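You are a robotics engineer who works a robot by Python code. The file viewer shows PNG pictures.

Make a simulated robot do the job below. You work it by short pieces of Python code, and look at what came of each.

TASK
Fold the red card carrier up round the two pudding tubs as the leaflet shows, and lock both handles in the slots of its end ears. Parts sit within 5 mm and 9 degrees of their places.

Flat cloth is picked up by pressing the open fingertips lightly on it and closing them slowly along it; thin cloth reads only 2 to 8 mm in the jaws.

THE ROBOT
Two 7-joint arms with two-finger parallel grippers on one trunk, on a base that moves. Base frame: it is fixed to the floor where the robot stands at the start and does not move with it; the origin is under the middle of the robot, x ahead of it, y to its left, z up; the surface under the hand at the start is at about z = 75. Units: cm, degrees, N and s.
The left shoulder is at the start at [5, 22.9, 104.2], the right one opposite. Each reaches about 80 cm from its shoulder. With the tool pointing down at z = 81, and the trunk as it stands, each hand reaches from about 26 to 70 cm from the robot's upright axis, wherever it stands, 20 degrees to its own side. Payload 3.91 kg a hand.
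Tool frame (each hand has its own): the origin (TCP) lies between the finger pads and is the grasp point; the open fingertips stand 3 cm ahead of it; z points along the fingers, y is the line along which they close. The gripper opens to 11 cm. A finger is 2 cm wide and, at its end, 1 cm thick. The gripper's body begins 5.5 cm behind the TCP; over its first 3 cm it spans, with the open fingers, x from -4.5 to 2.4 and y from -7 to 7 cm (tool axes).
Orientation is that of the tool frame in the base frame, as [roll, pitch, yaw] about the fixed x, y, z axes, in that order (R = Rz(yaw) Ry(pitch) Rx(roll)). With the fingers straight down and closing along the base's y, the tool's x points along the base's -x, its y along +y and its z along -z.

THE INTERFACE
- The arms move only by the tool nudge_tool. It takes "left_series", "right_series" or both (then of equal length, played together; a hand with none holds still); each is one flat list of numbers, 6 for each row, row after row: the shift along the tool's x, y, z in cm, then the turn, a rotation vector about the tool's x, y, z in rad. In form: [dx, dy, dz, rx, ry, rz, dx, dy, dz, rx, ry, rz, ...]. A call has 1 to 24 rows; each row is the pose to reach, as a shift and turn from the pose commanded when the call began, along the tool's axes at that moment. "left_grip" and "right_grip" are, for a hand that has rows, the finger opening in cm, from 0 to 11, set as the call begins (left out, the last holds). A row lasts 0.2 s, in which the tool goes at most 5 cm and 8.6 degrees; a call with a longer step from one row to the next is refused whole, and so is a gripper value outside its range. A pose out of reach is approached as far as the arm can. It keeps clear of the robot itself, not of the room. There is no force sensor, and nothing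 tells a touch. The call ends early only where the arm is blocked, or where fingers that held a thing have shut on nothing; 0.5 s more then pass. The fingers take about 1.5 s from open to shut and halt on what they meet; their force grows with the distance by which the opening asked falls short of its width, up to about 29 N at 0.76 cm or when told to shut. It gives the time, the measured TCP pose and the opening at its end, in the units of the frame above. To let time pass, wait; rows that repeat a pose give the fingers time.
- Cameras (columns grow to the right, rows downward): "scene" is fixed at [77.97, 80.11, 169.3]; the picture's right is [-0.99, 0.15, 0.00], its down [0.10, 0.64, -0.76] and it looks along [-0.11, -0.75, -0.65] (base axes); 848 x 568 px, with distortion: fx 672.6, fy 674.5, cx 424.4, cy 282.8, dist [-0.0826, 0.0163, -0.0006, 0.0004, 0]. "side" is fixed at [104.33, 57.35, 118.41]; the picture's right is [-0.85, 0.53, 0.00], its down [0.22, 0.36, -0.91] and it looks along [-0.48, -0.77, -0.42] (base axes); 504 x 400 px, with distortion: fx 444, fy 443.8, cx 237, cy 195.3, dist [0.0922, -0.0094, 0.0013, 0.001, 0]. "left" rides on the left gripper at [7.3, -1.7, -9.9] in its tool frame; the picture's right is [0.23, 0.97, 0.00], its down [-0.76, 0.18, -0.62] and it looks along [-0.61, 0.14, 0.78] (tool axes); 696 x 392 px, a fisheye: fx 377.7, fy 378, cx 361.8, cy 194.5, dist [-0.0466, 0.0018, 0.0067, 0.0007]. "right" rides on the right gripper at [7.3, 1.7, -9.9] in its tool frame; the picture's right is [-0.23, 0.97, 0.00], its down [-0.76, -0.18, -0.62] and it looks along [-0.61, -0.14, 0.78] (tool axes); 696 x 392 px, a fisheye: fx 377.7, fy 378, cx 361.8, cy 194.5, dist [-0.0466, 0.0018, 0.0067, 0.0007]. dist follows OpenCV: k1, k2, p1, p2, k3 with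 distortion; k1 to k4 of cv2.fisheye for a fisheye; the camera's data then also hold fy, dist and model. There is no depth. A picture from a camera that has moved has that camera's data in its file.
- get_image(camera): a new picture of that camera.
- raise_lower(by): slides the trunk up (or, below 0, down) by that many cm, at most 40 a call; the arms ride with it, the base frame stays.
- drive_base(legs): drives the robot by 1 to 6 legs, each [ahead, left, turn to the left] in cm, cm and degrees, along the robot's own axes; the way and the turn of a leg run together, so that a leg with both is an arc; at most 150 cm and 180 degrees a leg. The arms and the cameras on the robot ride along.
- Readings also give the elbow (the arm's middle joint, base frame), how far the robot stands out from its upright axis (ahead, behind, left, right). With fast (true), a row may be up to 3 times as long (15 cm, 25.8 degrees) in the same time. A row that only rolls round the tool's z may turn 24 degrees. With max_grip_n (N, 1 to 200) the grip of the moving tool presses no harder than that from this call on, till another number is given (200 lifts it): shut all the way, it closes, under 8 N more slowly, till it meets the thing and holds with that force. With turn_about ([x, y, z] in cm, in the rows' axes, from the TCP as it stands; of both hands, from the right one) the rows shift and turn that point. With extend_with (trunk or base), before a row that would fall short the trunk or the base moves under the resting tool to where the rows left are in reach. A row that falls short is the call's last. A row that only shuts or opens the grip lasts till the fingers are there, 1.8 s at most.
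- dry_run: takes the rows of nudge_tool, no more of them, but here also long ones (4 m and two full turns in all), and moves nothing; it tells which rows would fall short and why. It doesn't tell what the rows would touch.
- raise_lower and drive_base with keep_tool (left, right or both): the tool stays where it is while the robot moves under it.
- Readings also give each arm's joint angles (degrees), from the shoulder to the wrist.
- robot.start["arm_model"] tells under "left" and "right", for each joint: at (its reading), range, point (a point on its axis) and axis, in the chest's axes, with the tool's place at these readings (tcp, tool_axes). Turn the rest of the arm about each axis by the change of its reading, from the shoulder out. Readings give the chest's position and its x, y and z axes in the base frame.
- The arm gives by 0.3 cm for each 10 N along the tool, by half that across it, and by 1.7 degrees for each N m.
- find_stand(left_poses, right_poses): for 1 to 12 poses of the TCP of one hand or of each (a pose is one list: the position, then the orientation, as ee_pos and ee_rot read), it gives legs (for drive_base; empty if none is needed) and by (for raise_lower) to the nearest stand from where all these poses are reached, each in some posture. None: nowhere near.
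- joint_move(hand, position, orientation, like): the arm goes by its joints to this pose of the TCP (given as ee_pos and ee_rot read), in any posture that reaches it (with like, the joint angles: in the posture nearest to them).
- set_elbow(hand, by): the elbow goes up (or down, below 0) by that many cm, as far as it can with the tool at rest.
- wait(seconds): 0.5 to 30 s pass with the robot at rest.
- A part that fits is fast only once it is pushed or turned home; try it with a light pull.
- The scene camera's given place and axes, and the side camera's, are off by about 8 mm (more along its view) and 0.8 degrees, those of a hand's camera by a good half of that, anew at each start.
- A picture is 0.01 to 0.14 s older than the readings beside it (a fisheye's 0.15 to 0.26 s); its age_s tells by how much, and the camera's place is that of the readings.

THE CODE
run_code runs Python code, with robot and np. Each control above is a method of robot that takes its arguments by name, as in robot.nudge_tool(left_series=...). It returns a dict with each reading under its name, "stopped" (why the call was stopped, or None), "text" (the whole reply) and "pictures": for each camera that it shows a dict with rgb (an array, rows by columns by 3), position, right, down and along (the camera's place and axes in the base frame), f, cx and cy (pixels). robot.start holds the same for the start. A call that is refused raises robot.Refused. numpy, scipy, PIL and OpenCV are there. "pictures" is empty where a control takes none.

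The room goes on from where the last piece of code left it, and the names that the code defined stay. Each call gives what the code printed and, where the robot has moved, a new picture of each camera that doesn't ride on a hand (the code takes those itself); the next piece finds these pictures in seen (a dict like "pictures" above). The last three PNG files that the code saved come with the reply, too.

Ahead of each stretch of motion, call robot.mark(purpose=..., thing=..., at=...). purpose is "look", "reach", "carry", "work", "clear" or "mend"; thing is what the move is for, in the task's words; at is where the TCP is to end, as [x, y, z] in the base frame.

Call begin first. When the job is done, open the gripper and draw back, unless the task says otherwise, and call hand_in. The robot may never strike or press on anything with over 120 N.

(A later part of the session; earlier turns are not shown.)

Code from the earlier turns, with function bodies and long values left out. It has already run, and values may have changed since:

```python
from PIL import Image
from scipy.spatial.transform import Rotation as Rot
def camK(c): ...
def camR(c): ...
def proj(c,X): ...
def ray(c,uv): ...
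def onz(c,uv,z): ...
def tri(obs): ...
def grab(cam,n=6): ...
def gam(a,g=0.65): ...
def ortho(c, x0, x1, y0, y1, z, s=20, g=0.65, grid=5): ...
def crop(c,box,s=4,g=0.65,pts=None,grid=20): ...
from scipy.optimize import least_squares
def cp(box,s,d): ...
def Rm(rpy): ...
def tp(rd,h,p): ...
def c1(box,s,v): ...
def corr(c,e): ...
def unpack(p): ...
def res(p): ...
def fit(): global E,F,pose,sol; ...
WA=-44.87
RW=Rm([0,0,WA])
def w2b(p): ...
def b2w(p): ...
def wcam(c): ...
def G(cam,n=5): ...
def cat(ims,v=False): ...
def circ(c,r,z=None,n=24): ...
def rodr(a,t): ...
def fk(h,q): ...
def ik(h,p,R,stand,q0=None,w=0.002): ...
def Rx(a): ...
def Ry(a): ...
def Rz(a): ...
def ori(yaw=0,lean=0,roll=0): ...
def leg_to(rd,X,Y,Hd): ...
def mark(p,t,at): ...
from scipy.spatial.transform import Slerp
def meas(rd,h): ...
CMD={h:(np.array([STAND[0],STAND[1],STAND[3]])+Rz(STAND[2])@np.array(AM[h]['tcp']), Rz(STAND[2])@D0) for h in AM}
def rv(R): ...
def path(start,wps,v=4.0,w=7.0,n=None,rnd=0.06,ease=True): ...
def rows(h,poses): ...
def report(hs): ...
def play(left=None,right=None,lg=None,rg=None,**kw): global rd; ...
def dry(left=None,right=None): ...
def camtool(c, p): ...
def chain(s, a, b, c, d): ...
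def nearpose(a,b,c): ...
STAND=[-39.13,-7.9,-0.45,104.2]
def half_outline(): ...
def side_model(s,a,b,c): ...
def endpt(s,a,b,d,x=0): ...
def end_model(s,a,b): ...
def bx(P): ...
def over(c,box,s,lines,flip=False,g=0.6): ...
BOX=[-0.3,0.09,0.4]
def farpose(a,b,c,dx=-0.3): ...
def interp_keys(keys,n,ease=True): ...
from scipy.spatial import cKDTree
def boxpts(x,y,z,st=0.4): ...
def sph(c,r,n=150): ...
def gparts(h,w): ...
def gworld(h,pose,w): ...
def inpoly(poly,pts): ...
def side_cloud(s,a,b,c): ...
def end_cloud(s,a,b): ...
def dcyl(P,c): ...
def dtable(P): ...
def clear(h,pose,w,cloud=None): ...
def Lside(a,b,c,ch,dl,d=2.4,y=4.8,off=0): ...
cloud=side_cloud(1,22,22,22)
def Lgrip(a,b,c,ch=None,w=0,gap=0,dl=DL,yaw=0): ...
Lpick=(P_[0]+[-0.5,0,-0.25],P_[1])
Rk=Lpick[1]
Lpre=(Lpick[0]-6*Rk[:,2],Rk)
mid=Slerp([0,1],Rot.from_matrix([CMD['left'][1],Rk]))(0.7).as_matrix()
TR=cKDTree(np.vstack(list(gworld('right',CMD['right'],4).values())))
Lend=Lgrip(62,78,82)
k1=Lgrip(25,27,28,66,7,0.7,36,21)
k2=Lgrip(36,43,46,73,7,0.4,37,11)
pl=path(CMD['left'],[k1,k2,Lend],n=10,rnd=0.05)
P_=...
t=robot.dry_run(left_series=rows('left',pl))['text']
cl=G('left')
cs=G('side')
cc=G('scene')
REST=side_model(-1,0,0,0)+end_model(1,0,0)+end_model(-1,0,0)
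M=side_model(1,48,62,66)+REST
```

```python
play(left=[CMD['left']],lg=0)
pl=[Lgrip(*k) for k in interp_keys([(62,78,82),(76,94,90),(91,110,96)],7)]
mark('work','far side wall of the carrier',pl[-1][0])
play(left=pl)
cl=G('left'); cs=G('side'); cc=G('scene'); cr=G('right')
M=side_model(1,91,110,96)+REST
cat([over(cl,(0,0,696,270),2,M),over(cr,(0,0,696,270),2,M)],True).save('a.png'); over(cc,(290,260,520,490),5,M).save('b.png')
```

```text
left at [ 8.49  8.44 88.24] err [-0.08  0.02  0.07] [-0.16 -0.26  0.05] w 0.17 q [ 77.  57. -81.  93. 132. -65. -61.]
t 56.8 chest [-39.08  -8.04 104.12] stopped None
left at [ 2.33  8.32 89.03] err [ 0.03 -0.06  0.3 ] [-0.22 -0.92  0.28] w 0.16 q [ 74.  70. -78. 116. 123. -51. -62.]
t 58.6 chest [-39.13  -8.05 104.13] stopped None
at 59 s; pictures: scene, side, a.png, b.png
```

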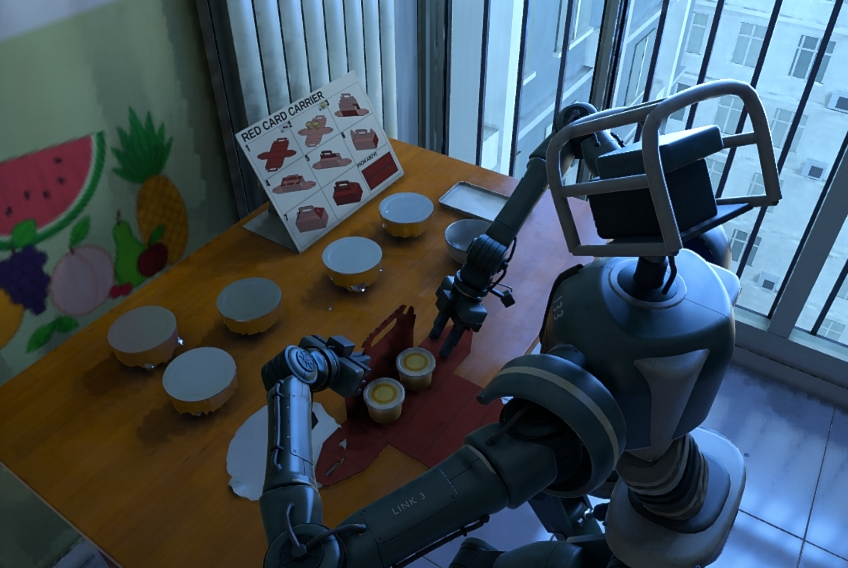

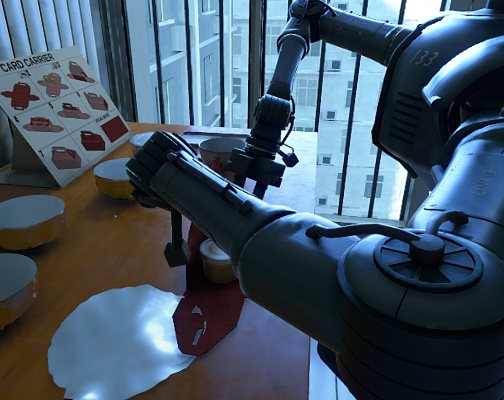

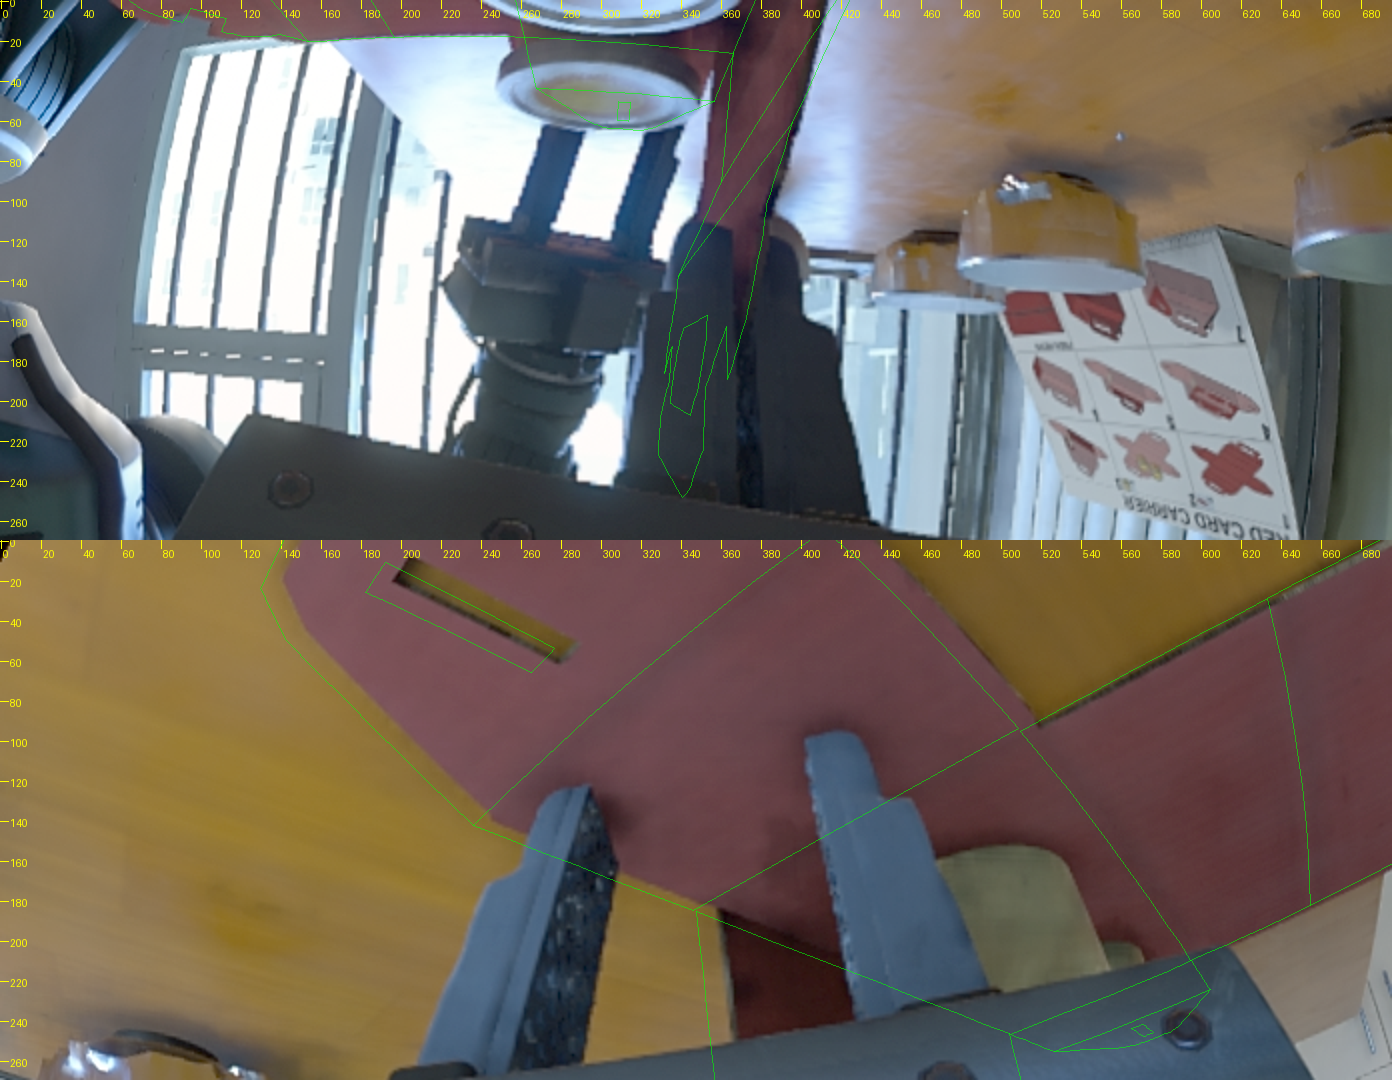

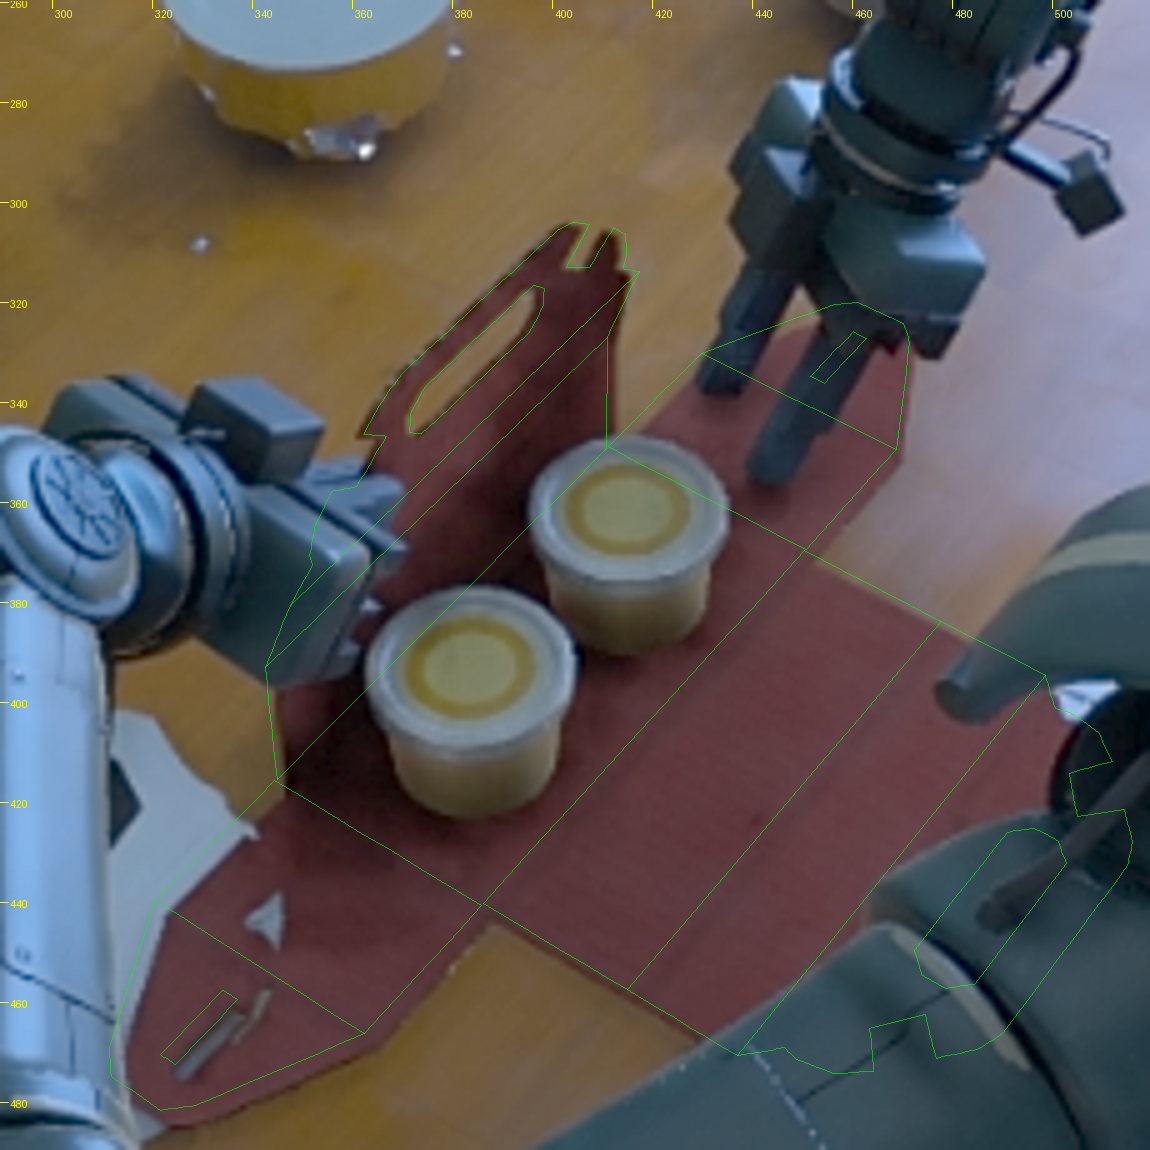

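```python
def fitbox(obs):
    def f(p): return np.concatenate([(proj(c,np.asarray(P,float)@Rz(p[2]).T+[p[0],p[1],0])[0]-uv)/(0.5 if c['name'] in('scene','side') else 2.5) for c,P,uv in obs])
    s=least_squares(f,BOX); print('box',s.x.round(2),'res',np.abs(s.fun).max().round(1)); return list(s.x)
Z=75.15; S_=lambda v:c1((290,260),5,v); H_=lambda v:c1((0,0),2,v)
BOX=fitbox([(cc,(-4.66,10.03,Z),S_((492,922))),(cc,(4.66,10.03,Z),S_((286,797))),(cc,(-4.66,-10.03,Z),S_((815,566))),(cc,(-4.68,16.49,Z),S_((378,1051))),(cc,(4.68,16.49,Z),S_((167,918))),(cc,(-4.68,-16.49,Z),S_((903,463))),
 (cc,(0,17.97,Z),S_((243,1013))),(cc,(0,21.11,Z),S_((180,1078))),(cr,(-4.66,-10.03,Z),H_((1038,186))),(cr,(4.66,-10.03,Z),H_((718,369))),(cr,(0,-17.97,Z),H_((571,111))),(cr,(0,-21.11,Z),H_((402,32)))])
def ibx(P): return (np.asarray(P,float)-[BOX[0],BOX[1],0])@Rz(BOX[2])
print(ibx(onz(cc,[S_((469,668)),S_((628,509))],80.05)))
DR=22
def Rgrip(a,b,c,ch=None,dr=DR):
    ch=c if ch is None else ch
    zz=np.array([np.sin(np.radians(dr)),np.cos(np.radians(dr)),0]); xx=np.array([-zz[1],zz[0],0]); R=Rz(BOX[2])@Ry(ch)@np.c_[xx,np.cross(zz,xx),zz]
    return (bx(chain(-1,a,b,c,1.7)+[0,-5.2,0.1])-3*R[:,2],R)
n0=Rgrip(0,0,0); cloudN=side_cloud(-1,0,0,0)
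for k in(0,3,6): print(clear('right',(n0[0]-k*n0[1][:,2],n0[1]),4,cloudN))
for zt in(104.2,110,114):
    q=np.array([36,46,-113,126,-101,-30,-146.]); print(zt)
    for k in [(0,0,0),(15,22,24),(30,40,42),(55,66,68),(91,108,96),(90,170,90)]:
        q,e,ps=ik('right',*Rgrip(*k),STAND[:3]+[zt],q); print(k,q.round(),round(e,2),ps[3].round(),ps[5].round())
```

```text
box [-0.96  0.43  0.99] res 2.4
[[ 0.17  4.84 80.05]
 [-0.05 -4.47 80.05]]
table f 1.8 body 2.0 cam 13.6 wr 4.9 | bowls 27.0 tubs 12.9 | card f+ 2.0 f- 2.0 body 4.7 cam 10.6 wrist 8.3
table f 3.0 body 3.2 cam 14.8 wr 6.1 | bowls 27.1 tubs 14.3 | card f+ 2.0 f- 2.0 body 7.7 cam 13.2 wrist 11.3
table f 4.2 body 4.4 cam 15.9 wr 7.3 | bowls 27.2 tubs 16.0 | card f+ 3.0 f- 3.0 body 10.7 cam 15.9 wrist 14.3
104.2
(0, 0, 0) [  36.   50. -112.  127. -100.  -34. -146.] 0.0 [-23. -53.  86.] [-26. -26.  75.]
(15, 22, 24) [  48.   52. -115.  140.  -64.  -30. -150.] 0.0 [-20. -54.  90.] [-24. -26.  82.]
(30, 40, 42) [  62.   52. -115.  142.  -47.  -22. -137.] 1.58 [-17. -54.  94.] [-20. -26.  86.]
(55, 66, 68) [  92.   50. -121.  142.  -15.  -12. -118.] 0.21 [-13. -54. 104.] [-14. -25.  93.]
(91, 108, 96) [ 102.   44. -122.  121.    1.   16.  -96.] 0.0 [-11. -51. 108.] [ -3. -25.  95.]
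(90, 170, 90) [  94.   42. -119.  115.   -3.   16. -103.] 0.0 [-10. -51. 105.] [ -1. -25.  92.]
110
(0, 0, 0) [  35.   44. -116.  115. -109.  -40. -136.] 0.0 [-22. -51.  90.] [-26. -26.  75.]
(15, 22, 24) [  42.   49. -115.  129.  -82.  -29. -136.] 0.0 [-21. -53.  93.] [-24. -26.  82.]
(30, 40, 42) [  56.   50. -118.  137.  -56.  -25. -134.] 0.0 [-17. -54.  97.] [-21. -26.  88.]
(55, 66, 68) [  78.   49. -120.  136.  -29.  -12. -116.] 0.0 [-14. -53. 105.] [-14. -25.  93.]
(91, 108, 96) [  88.   44. -116.  117.  -11.   16.  -95.] 0.0 [-11. -51. 108.] [ -3. -25.  95.]
(90, 170, 90) [  80.   42. -113.  109.  -13.   17. -102.] 0.0 [-11. -50. 105.] [ -1. -25.  92.]
114
(0, 0, 0) [  34.   40. -118.  105. -113.  -45. -131.] 0.0 [-21. -49.  93.] [-26. -26.  75.]
(15, 22, 24) [  40.   46. -116.  121.  -92.  -31. -126.] 0.0 [-21. -52.  96.] [-24. -26.  82.]
(30, 40, 42) [  50.   49. -117.  129.  -69.  -24. -124.] 0.0 [-18. -53.  99.] [-21. -26.  88.]
(55, 66, 68) [  70.   48. -118.  130.  -44.  -10. -107.] 0.0 [-14. -53. 106.] [-14. -25.  93.]
(91, 108, 96) [  76.   44. -110.  113.  -24.   17.  -89.] 0.0 [-12. -51. 108.] [ -3. -25.  95.]
(90, 170, 90) [  68.   42. -105.  104.  -26.   20.  -97.] 0.0 [-12. -50. 105.] [ -1. -25.  92.]
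at 59 s; pictures: none, as the robot has not moved
```

```python
def tub_model(x,y): 
    f=lambda r,z:np.vstack([circ((x,y),r,z,32),circ((x,y),r,z,32)[:1]])
    return [f(3.7,80.1),f(2.35,79.98),f(2.8,75.15)]
TM=tub_model(0,4.85)+tub_model(0,-4.85); REST=side_model(-1,0,0,0)+end_model(1,0,0)+end_model(-1,0,0)
cat([over(cc,(340,330,460,450),6,TM+REST),over(cr,(400,60,620,260),3,TM+REST)]).save('a.png')
cat([over(cl,(220,0,400,100),4,TM+REST),over(cs,(170,220,270,320),6,TM+REST)]).save('b.png')
Image.fromarray(gam(cl['rgb'][110:270,490:660][::-1,::-1],0.8)).resize((1360,1280),Image.LANCZOS).save('c.png')
```

```text
at 59 s; pictures: a.png, b.png, c.png
```

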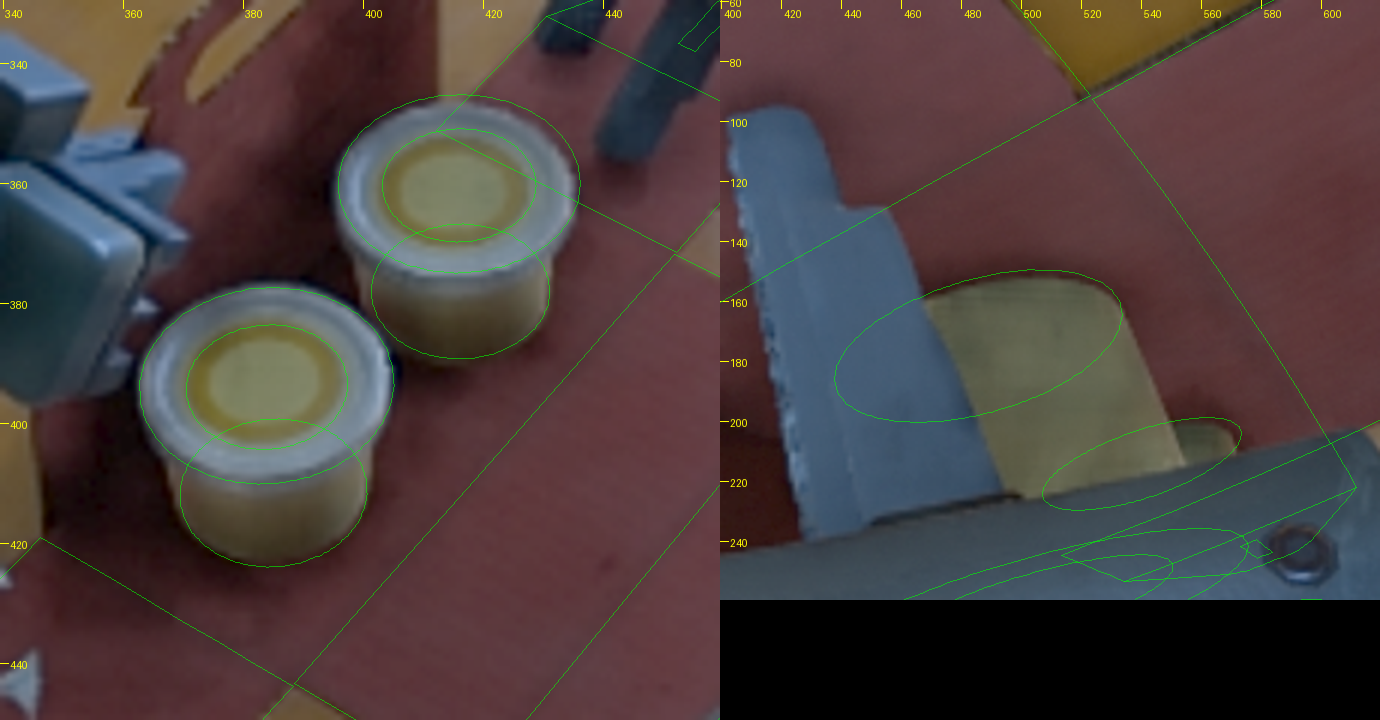

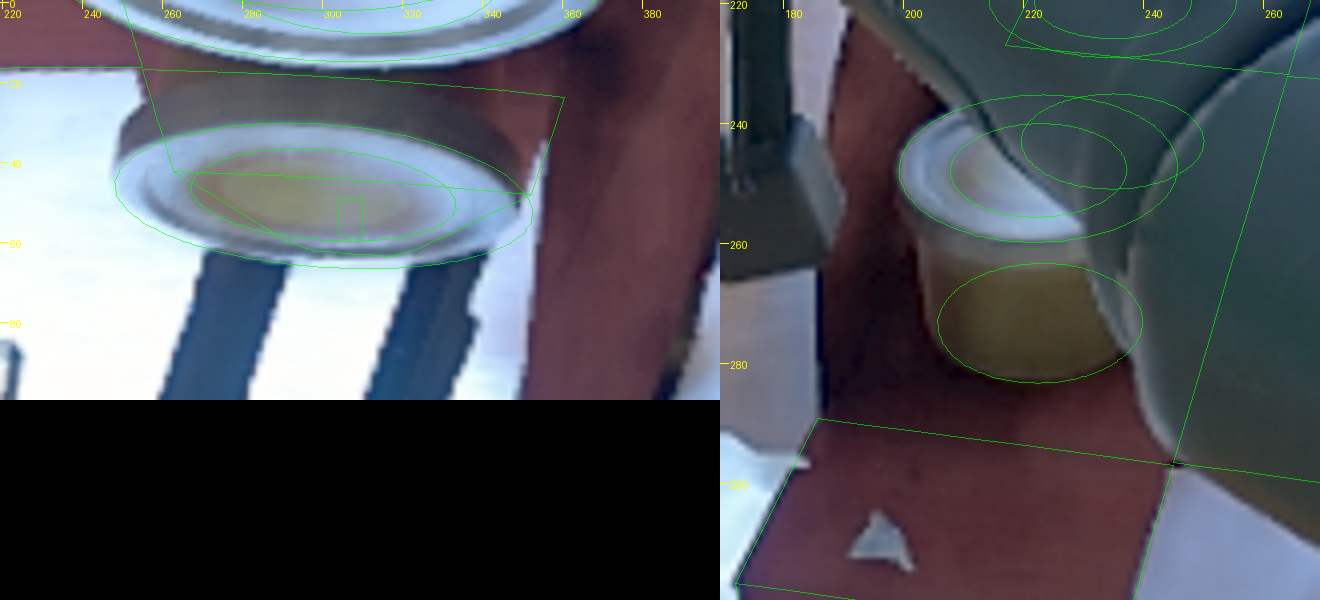

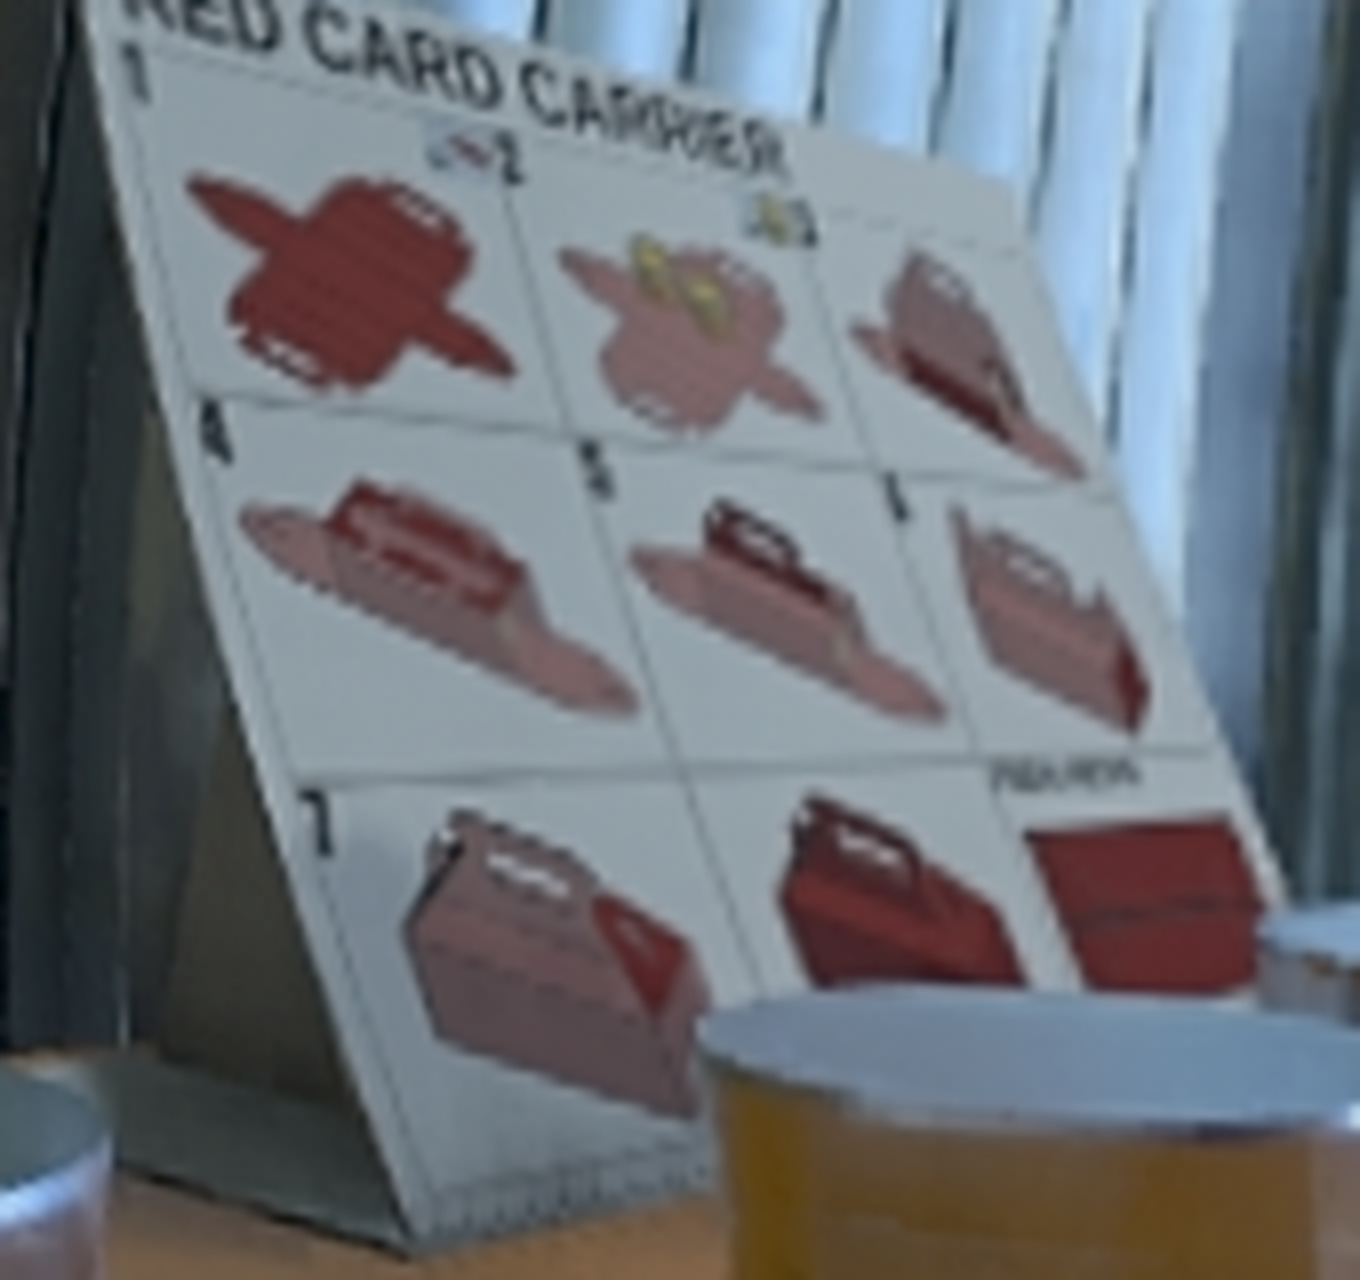

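```python
mark('reach','near handle of the carrier',n0[0])
rd=robot.raise_lower(by=10,keep_tool='left'); print(rd['stopped'])
CMD['right']=(CMD['right'][0]+[0,0,10],CMD['right'][1]); report(['left','right']); STAND[3]=rd['chest position'][2]
cl=G('left'); cs=G('side'); cc=G('scene'); cr=G('right')
over(cr,(0,0,696,270),2,TM+REST).save('a.png'); over(cr,(320,0,560,170),5,TM+REST).save('b.png'); over(cc,(290,260,520,490),5,TM+REST+side_model(1,86,105,96)).save('c.png')
```

```text
None
left at [ 2.37  8.32 89.03] err [ 0.07 -0.06  0.3 ] [-0.32 -0.84  0.2 ] w 0.16 q [ 64.  67. -85. 110. 122. -42. -75.]
right at [ -0.22 -14.45  88.31] err [ 0.15 -0.07  0.14] [ 0.07 -0.26 -0.11] w 4.02 q [ 107.   33. -127.  123. -111.   38. -140.]
t 60.6 chest [-39.04  -7.87 114.11] stopped None
at 61 s; pictures: scene, side, a.png, b.png, c.png
```

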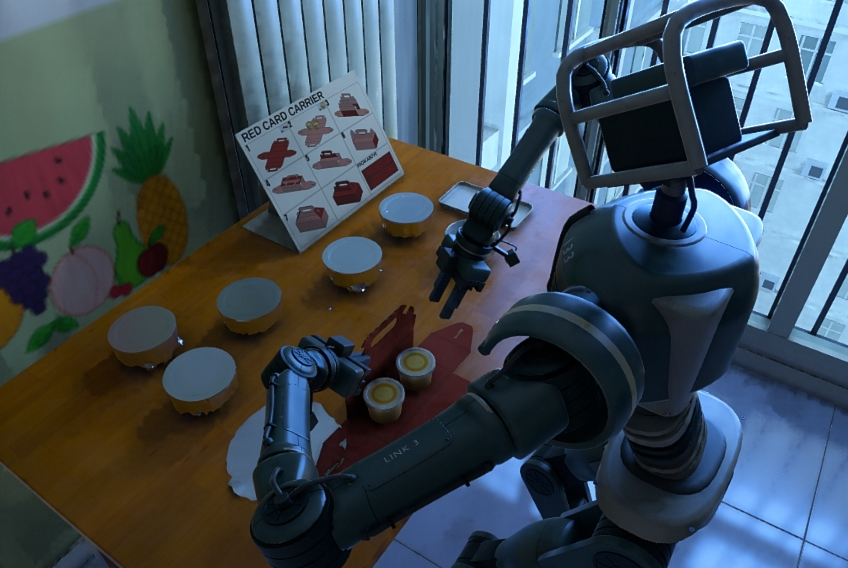

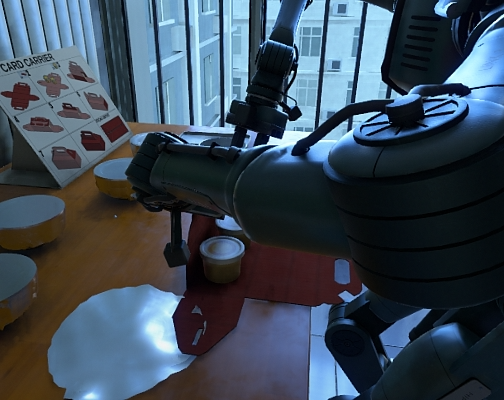

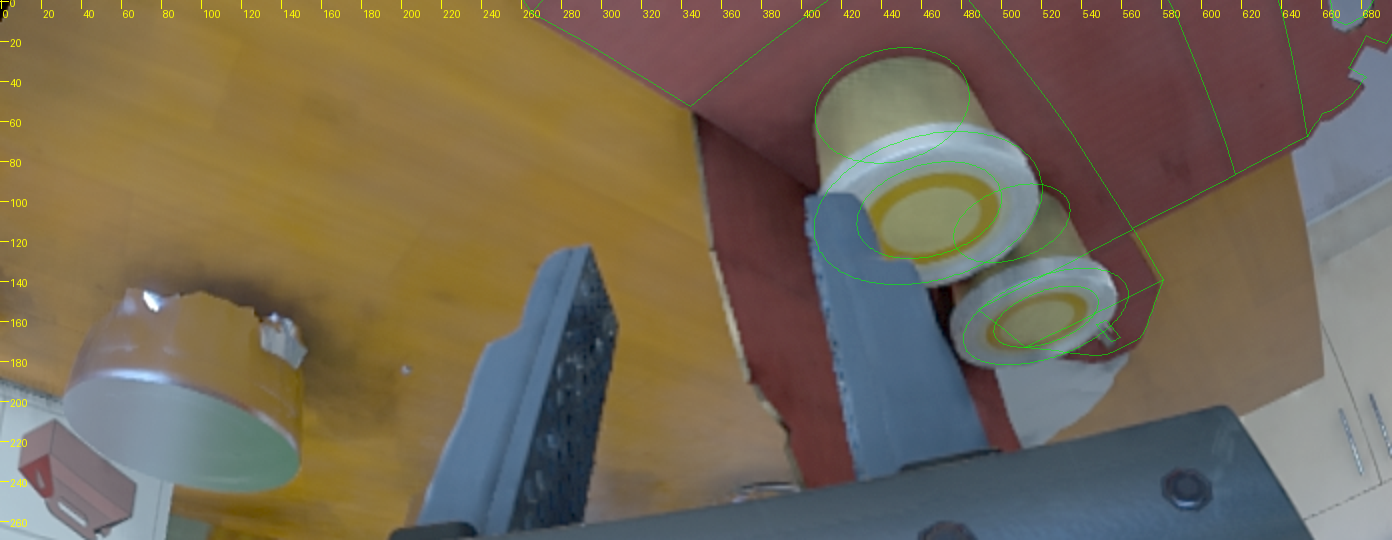

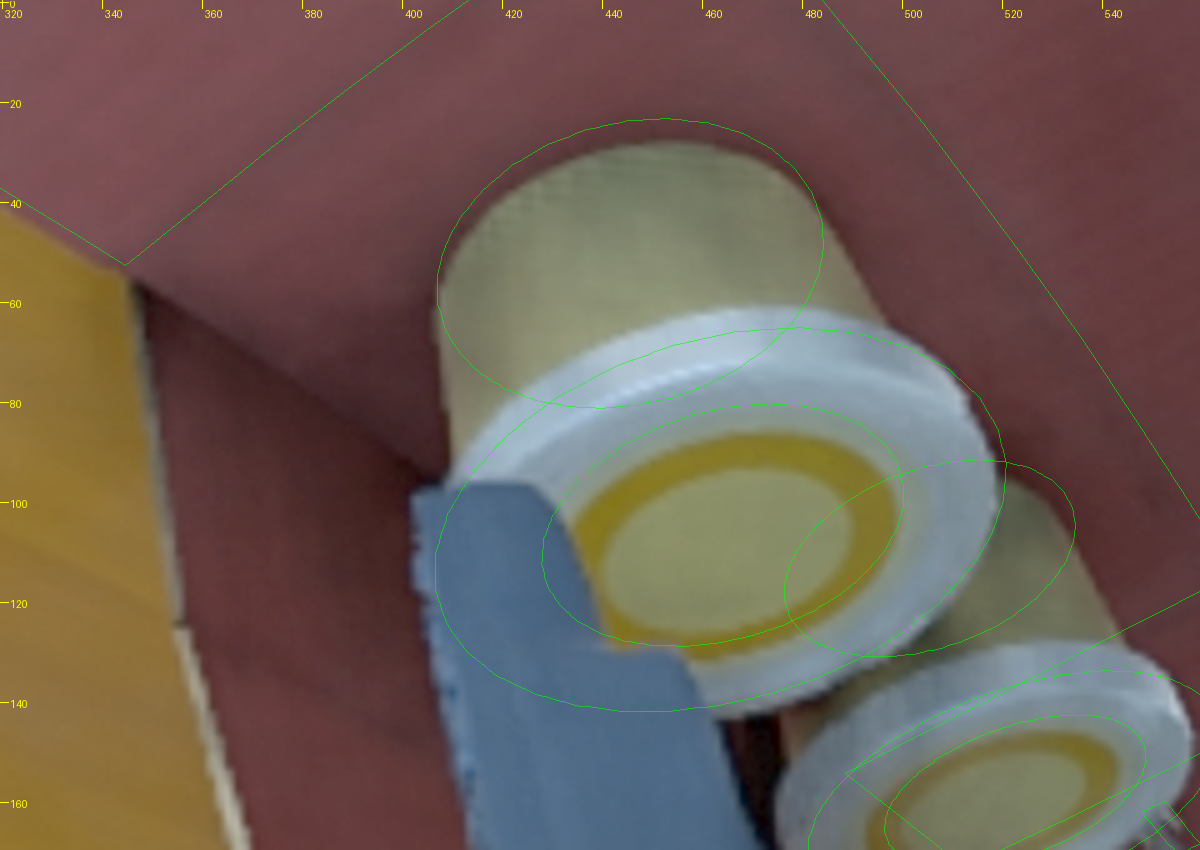

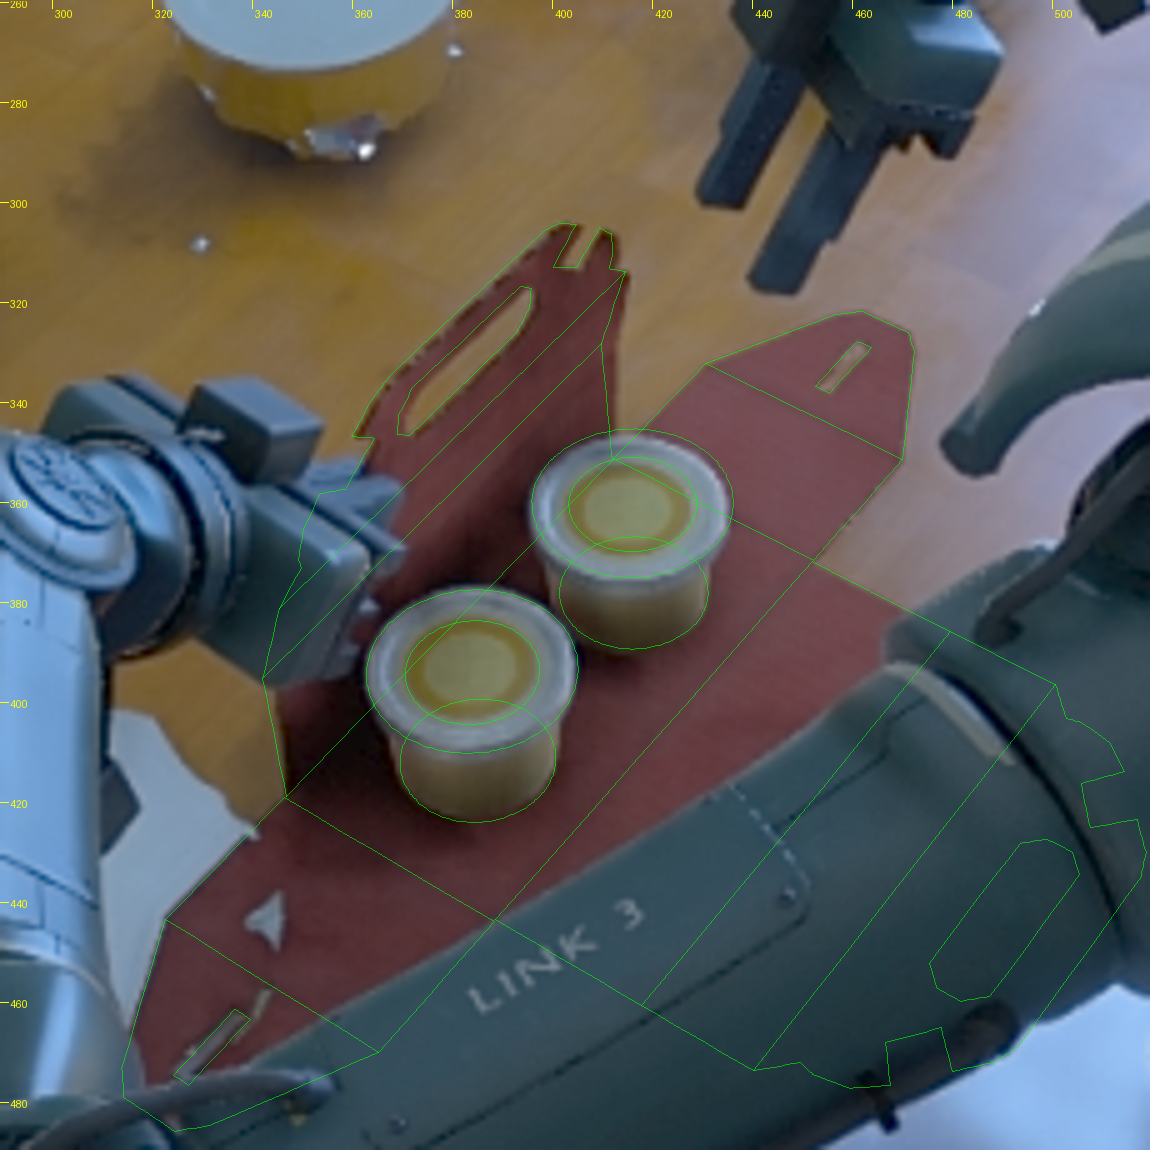

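```python
CMD['right']=(CMD['right'][0]+[0.15,-0.07,0.05],CMD['right'][1])
print(ibx(tri([(cc,S_((628,509))),(cr,c1((320,0),5,(729,553)))])[0]),ibx(tri([(cc,S_((469,668))),(cr,H_((1038,318)))])[0]))
n0=Rgrip(0,0,0); Rn=n0[1]; npre=(n0[0]-5.5*Rn[:,2],Rn)
def sl(A,B,t): return Slerp([0,1],Rot.from_matrix([A,B]))(t).as_matrix()
pr=path(CMD['right'],[(npre[0]+[1,0,8],sl(CMD['right'][1],Rn,0.72)),npre,n0],v=2.8,w=7.6,rnd=0.025); print(len(pr))
cloud=np.vstack([cloudN,side_cloud(1,88,106,96),end_cloud(-1,0,0)])
for P_ in pr[1::2]: print(P_[0].round(1),clear('right',P_,4,cloud))
print(robot.dry_run(right_series=rows('right',pr))['text'])
dry(right=pr[::2]+[n0]+[Rgrip(*k) for k in [(15,22,24),(30,40,42),(55,66,68),(91,108,96),(90,170,90)]])
```

```text
[ 0.09 -4.55 79.99] [ 0.31  4.7  79.85]
17
[ -3.3 -14.2  87.4] table f 8.9 body 14.8 cam 15.8 wr 19.6 | bowls 16.9 tubs 6.3 | card f+ 6.8 f- 5.1 body 9.1 cam 17.9 wrist 13.7
[ -7.3 -13.9  86.4] table f 7.4 body 11.7 cam 13.9 wr 17.2 | bowls 17.8 tubs 6.4 | card f+ 9.4 f- 7.4 body 10.8 cam 18.3 wrist 15.7
[-11.3 -13.6  85.3] table f 6.2 body 8.6 cam 13.2 wr 14.5 | bowls 18.5 tubs 7.8 | card f+ 9.0 f- 7.1 body 11.0 cam 17.7 wrist 17.1
[-15.3 -13.3  84.3] table f 5.1 body 5.7 cam 14.0 wr 11.7 | bowls 20.6 tubs 10.7 | card f+ 8.8 f- 5.7 body 10.7 cam 17.3 wrist 17.1
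[-19.2 -13.1  83.2] table f 5.3 body 4.9 cam 16.2 wr 10.2 | bowls 23.6 tubs 14.1 | card f+ 8.7 f- 4.9 body 11.7 cam 17.6 wrist 16.5
[-20.4 -13.   79.6] table f 3.6 body 4.0 cam 15.8 wr 7.3 | bowls 24.8 tubs 15.2 | card f+ 6.0 f- 2.3 body 10.4 cam 16.3 wrist 14.5
[-20.8 -12.8  75.6] table f 3.8 body 3.9 cam 15.6 wr 6.8 | bowls 26.9 tubs 15.5 | card f+ 2.8 f- 2.1 body 9.9 cam 15.3 wrist 13.5
[-19.3  -8.8  75.1] table f 2.2 body 2.4 cam 13.9 wr 5.3 | bowls 27.0 tubs 13.3 | card f+ 2.0 f- 2.0 body 5.7 cam 11.5 wrist 9.2
right hand would fall short: row 10, 11, 12, 13, 14, 15, 16, 17 (row 10: the arm would meet the robot's body; short by 2.3 cm and 8.0 degrees; no clear posture reaches the last pose from here; it does with the base -7.1 cm ahead and 7.1 to the left; it does with the tool turned by [-9.0, 19.0, 21.0] degrees about the base axes; with extend_with the robot looks for a place from which the rows are in reach)
right hand would fall short: row 6, 7, 8, 9, 10, 11, 12, 13 (row 6: the arm would meet the robot's body; short by 3.8 cm and 15.0 degrees; another posture of the arm reaches the last pose; with extend_with the robot looks for a place from which the rows are in reach)
at 61 s; pictures: scene, side
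```

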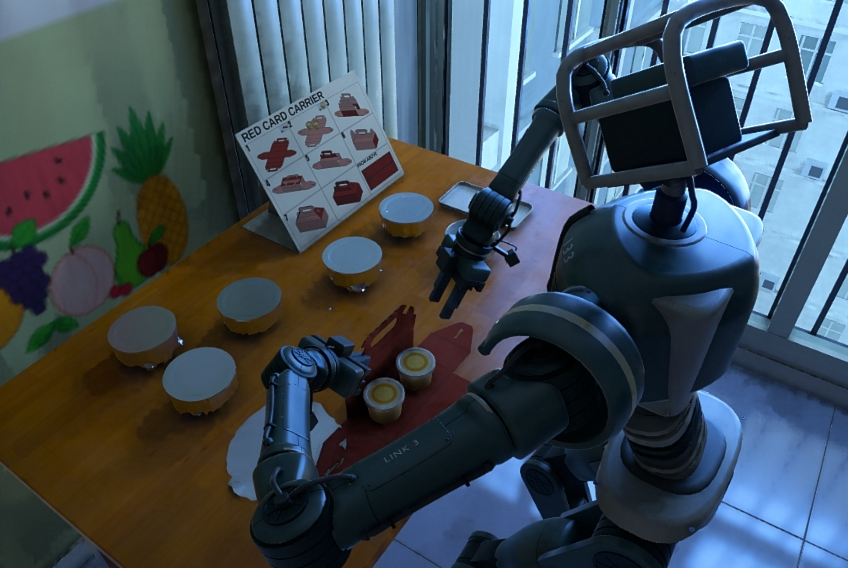

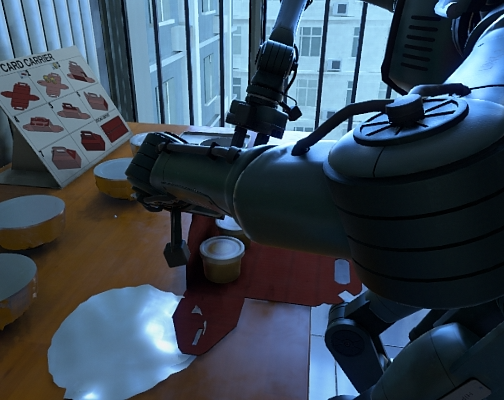

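```python
def bpose(P_): return [float(v) for v in np.r_[w2b(P_[0]),Rot.from_matrix(RW@P_[1]).as_euler('xyz',degrees=True)]]
print(robot.find_stand(right_poses=[bpose(P_) for P_ in[npre,n0,Rgrip(15,22,24),Rgrip(30,40,42),Rgrip(55,66,68),pr[10],pr[12]]],left_poses=[bpose(CMD['left'])])['text'])
mark('reach','near handle of the carrier',n0[0])
rd=robot.drive_base(legs=[[-9.5,7,0]],keep_tool='left'); print(rd['stopped'])
CMD['right']=meas(rd,'right'); report(['left','right'])
STAND=list(b2w(rd['chest position'])[:2])+[rd['robot x, y, heading'][2]-WA,rd['chest position'][2]]; print(STAND)
cl=G('left'); cs=G('side'); cc=G('scene'); cr=G('right')
over(cr,(0,0,696,270),2,TM+REST).save('a.png'); over(cc,(290,260,520,490),5,TM+REST+side_model(1,86,105,96)).save('c.png')
pr=path(CMD['right'],[(npre[0]+[1,0,8],sl(CMD['right'][1],Rn,0.72)),npre,n0],v=2.8,w=7.6,rnd=0.025); print(len(pr))
for P_ in pr[1::2]: print(P_[0].round(1),clear('right',P_,4,cloud))
print(robot.dry_run(right_series=rows('right',pr))['text'])
dry(right=pr[::2]+[n0]+[Rgrip(*k) for k in [(15,22,24),(30,40,42),(55,66,68),(91,108,96),(90,170,90)]])
```

```text
legs: [[-7.5, 0.0, 0.0]]
by: 0.0
None
left at [ 2.31  8.31 89.03] err [ 0.01 -0.06  0.3 ] [-0.3  -0.72  0.34] w 0.16 q [ 69.  46. -84.  89. 121. -46. -71.]
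right at [-9.69 -7.59 88.33] err [0. 0. 0.] [0. 0. 0.] w 4.02 q [ 107.   33. -127.  123. -112.   38. -140.]
t 63.8 chest [-48.64  -0.85 114.16] stopped None
[np.float64(-48.636861170545686), np.float64(-0.8513139709095214), -0.6300000000000026, 114.16]
17
[-11.3  -8.4  87.5] table f 9.0 body 14.9 cam 16.6 wr 19.6 | bowls 25.5 tubs 6.4 | card f+ 9.7 f- 8.9 body 10.2 cam 17.8 wrist 15.8
[-13.4  -9.5  86.4] table f 7.5 body 11.8 cam 15.5 wr 17.4 | bowls 24.7 tubs 7.7 | card f+ 9.3 f- 7.4 body 12.8 cam 17.2 wrist 17.5
[-15.4 -10.6  85.4] table f 6.2 body 8.7 cam 15.1 wr 14.8 | bowls 23.3 tubs 9.7 | card f+ 9.0 f- 6.2 body 12.2 cam 16.8 wrist 17.5
[-17.5 -11.7  84.3] table f 5.5 body 6.4 cam 15.5 wr 12.3 | bowls 23.3 tubs 11.9 | card f+ 8.8 f- 5.2 body 11.6 cam 17.0 wrist 16.7
[-19.6 -12.8  83.2] table f 5.4 body 5.0 cam 16.5 wr 10.4 | bowls 24.0 tubs 14.3 | card f+ 8.7 f- 4.8 body 11.6 cam 17.6 wrist 16.4
[-20.4 -13.   79.6] table f 3.6 body 4.0 cam 15.8 wr 7.3 | bowls 24.8 tubs 15.2 | card f+ 6.0 f- 2.3 body 10.4 cam 16.3 wrist 14.5
[-20.8 -12.8  75.6] table f 3.8 body 3.9 cam 15.6 wr 6.8 | bowls 26.9 tubs 15.5 | card f+ 2.9 f- 2.1 body 9.9 cam 15.3 wrist 13.5
[-19.3  -8.8  75.1] table f 2.2 body 2.4 cam 13.9 wr 5.3 | bowls 27.0 tubs 13.3 | card f+ 2.0 f- 2.0 body 5.7 cam 11.5 wrist 9.2
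every row is in reach
every row is in reach
at 64 s; pictures: scene, side, a.png, c.png
```

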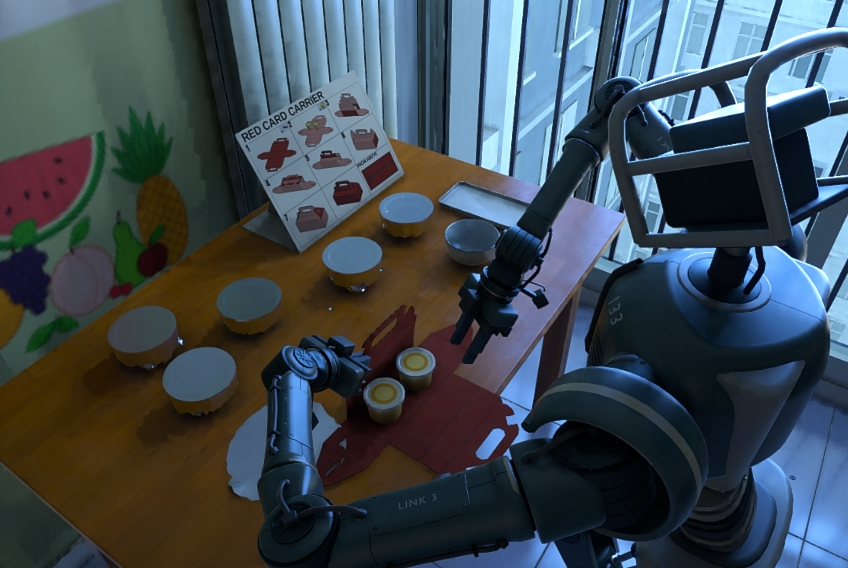

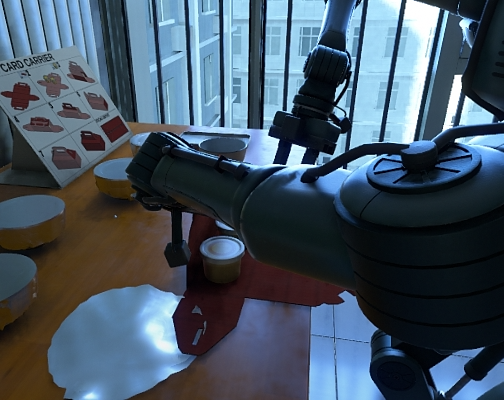

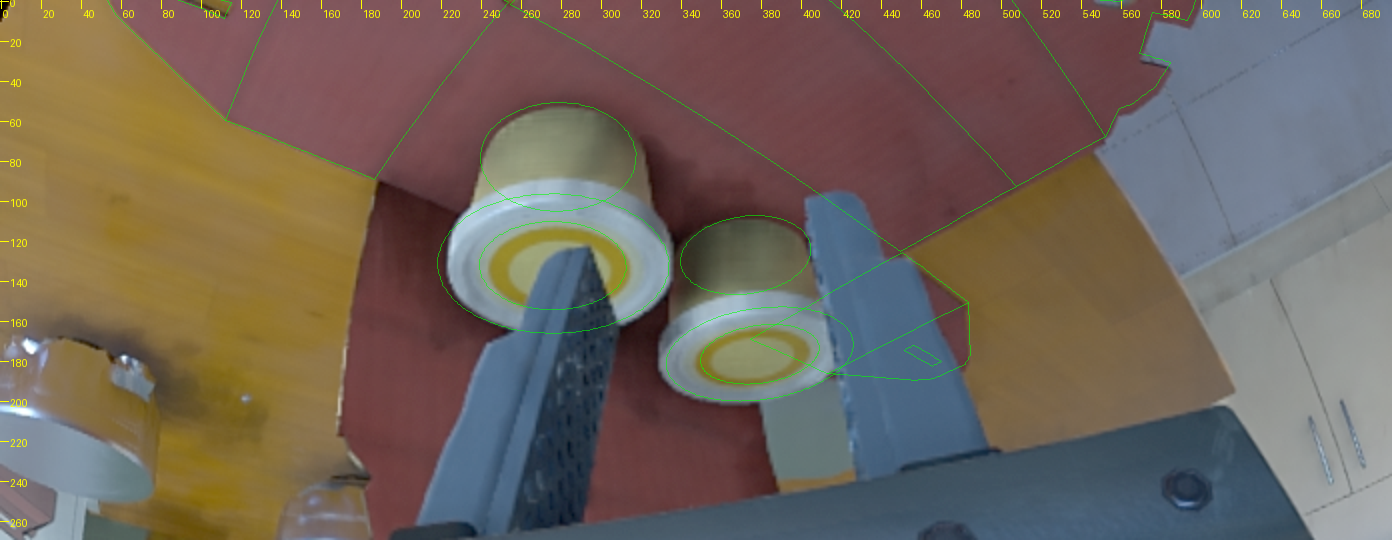

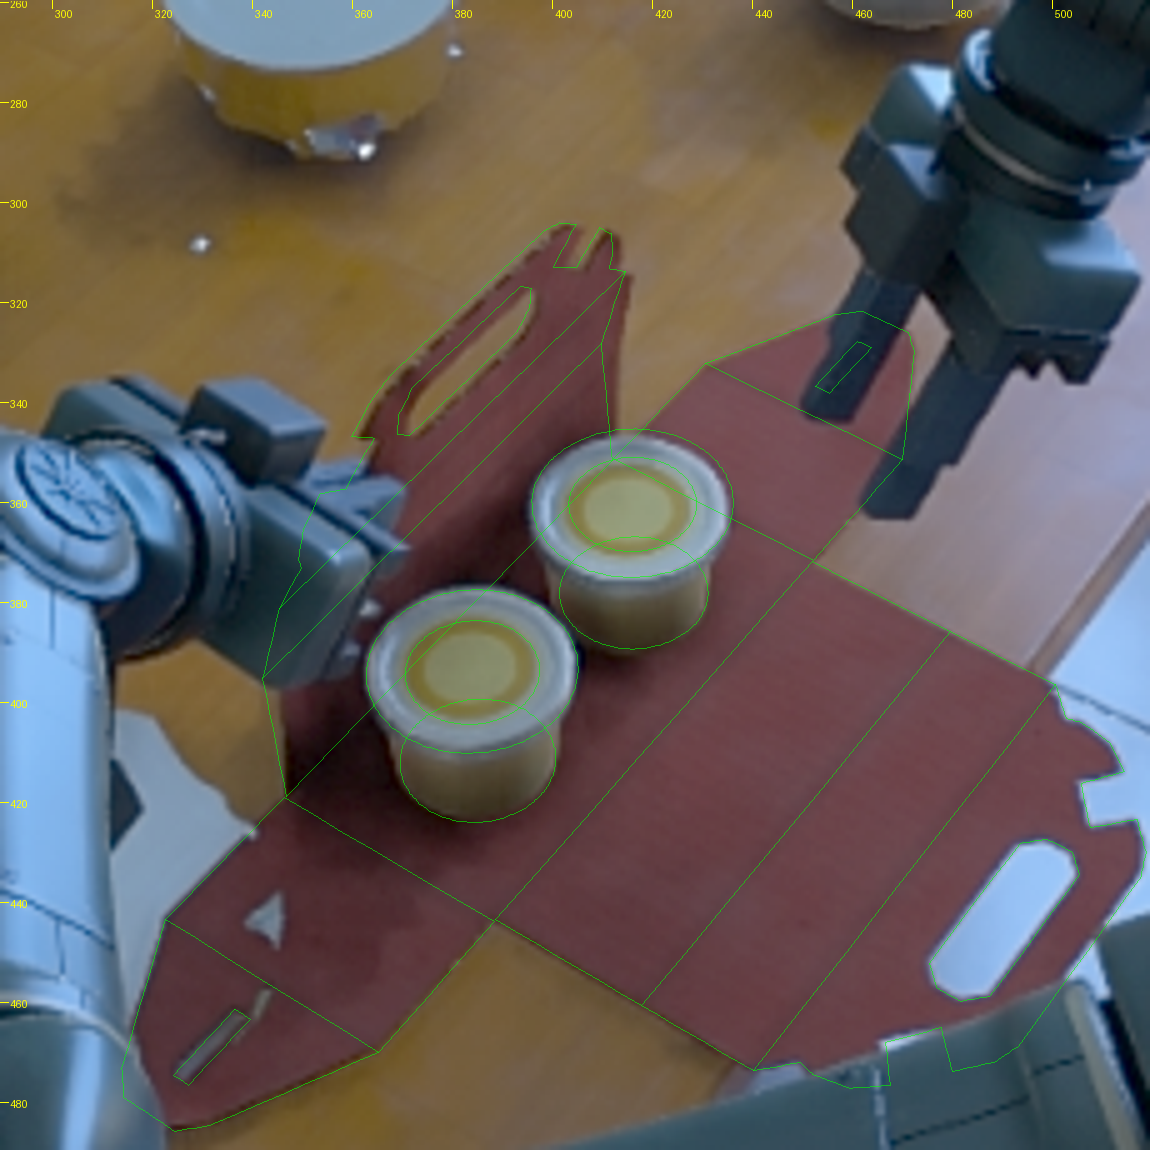

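```python
play(right=pr,rg=3.0)
def Rloose(a,b,c,w):
    P_=Rgrip(a,b,c); return (P_[0]+(w/2-0.1)*P_[1][:,1],P_[1])
print(Rn[:,1])
mark('work','near side wall of the carrier',Rgrip(88,104,96)[0])
pr=[Rloose(*k,3.0) for k in interp_keys([(0,0,0),(20,31,34),(32,43,46)],9)]
play(right=pr)
cl=G('left'); cs=G('side'); cc=G('scene'); cr=G('right')
ENDS=end_model(1,0,0)+end_model(-1,0,0); M=side_model(-1,32,43,46)+side_model(1,88,106,96)+ENDS+TM
over(cr,(0,0,696,270),2,M).save('a.png'); cat([over(cc,(290,260,520,490),4,M),over(cs,(160,200,320,370),3,M)]).save('c.png')
```

```text
right at [-18.88  -7.72  75.05] err [ 0.06  0.14 -0.05] [-0.09  0.04 -0.02] w 3.0 q [  48.   46. -122.   98. -122.  -49. -107.]
t 68.0 chest [-48.71  -0.89 114.04] stopped None
[0. 0. 1.]
right at [-15.    -7.57  84.54] err [-0.07  0.23  0.11] [-0.16  0.17 -0.04] w 3.04 q [  76.   54. -128.  119. -115.  -21.  -56.]
t 70.0 chest [-48.64  -0.86 114.17] stopped None
at 70 s; pictures: scene, side, a.png, c.png
```

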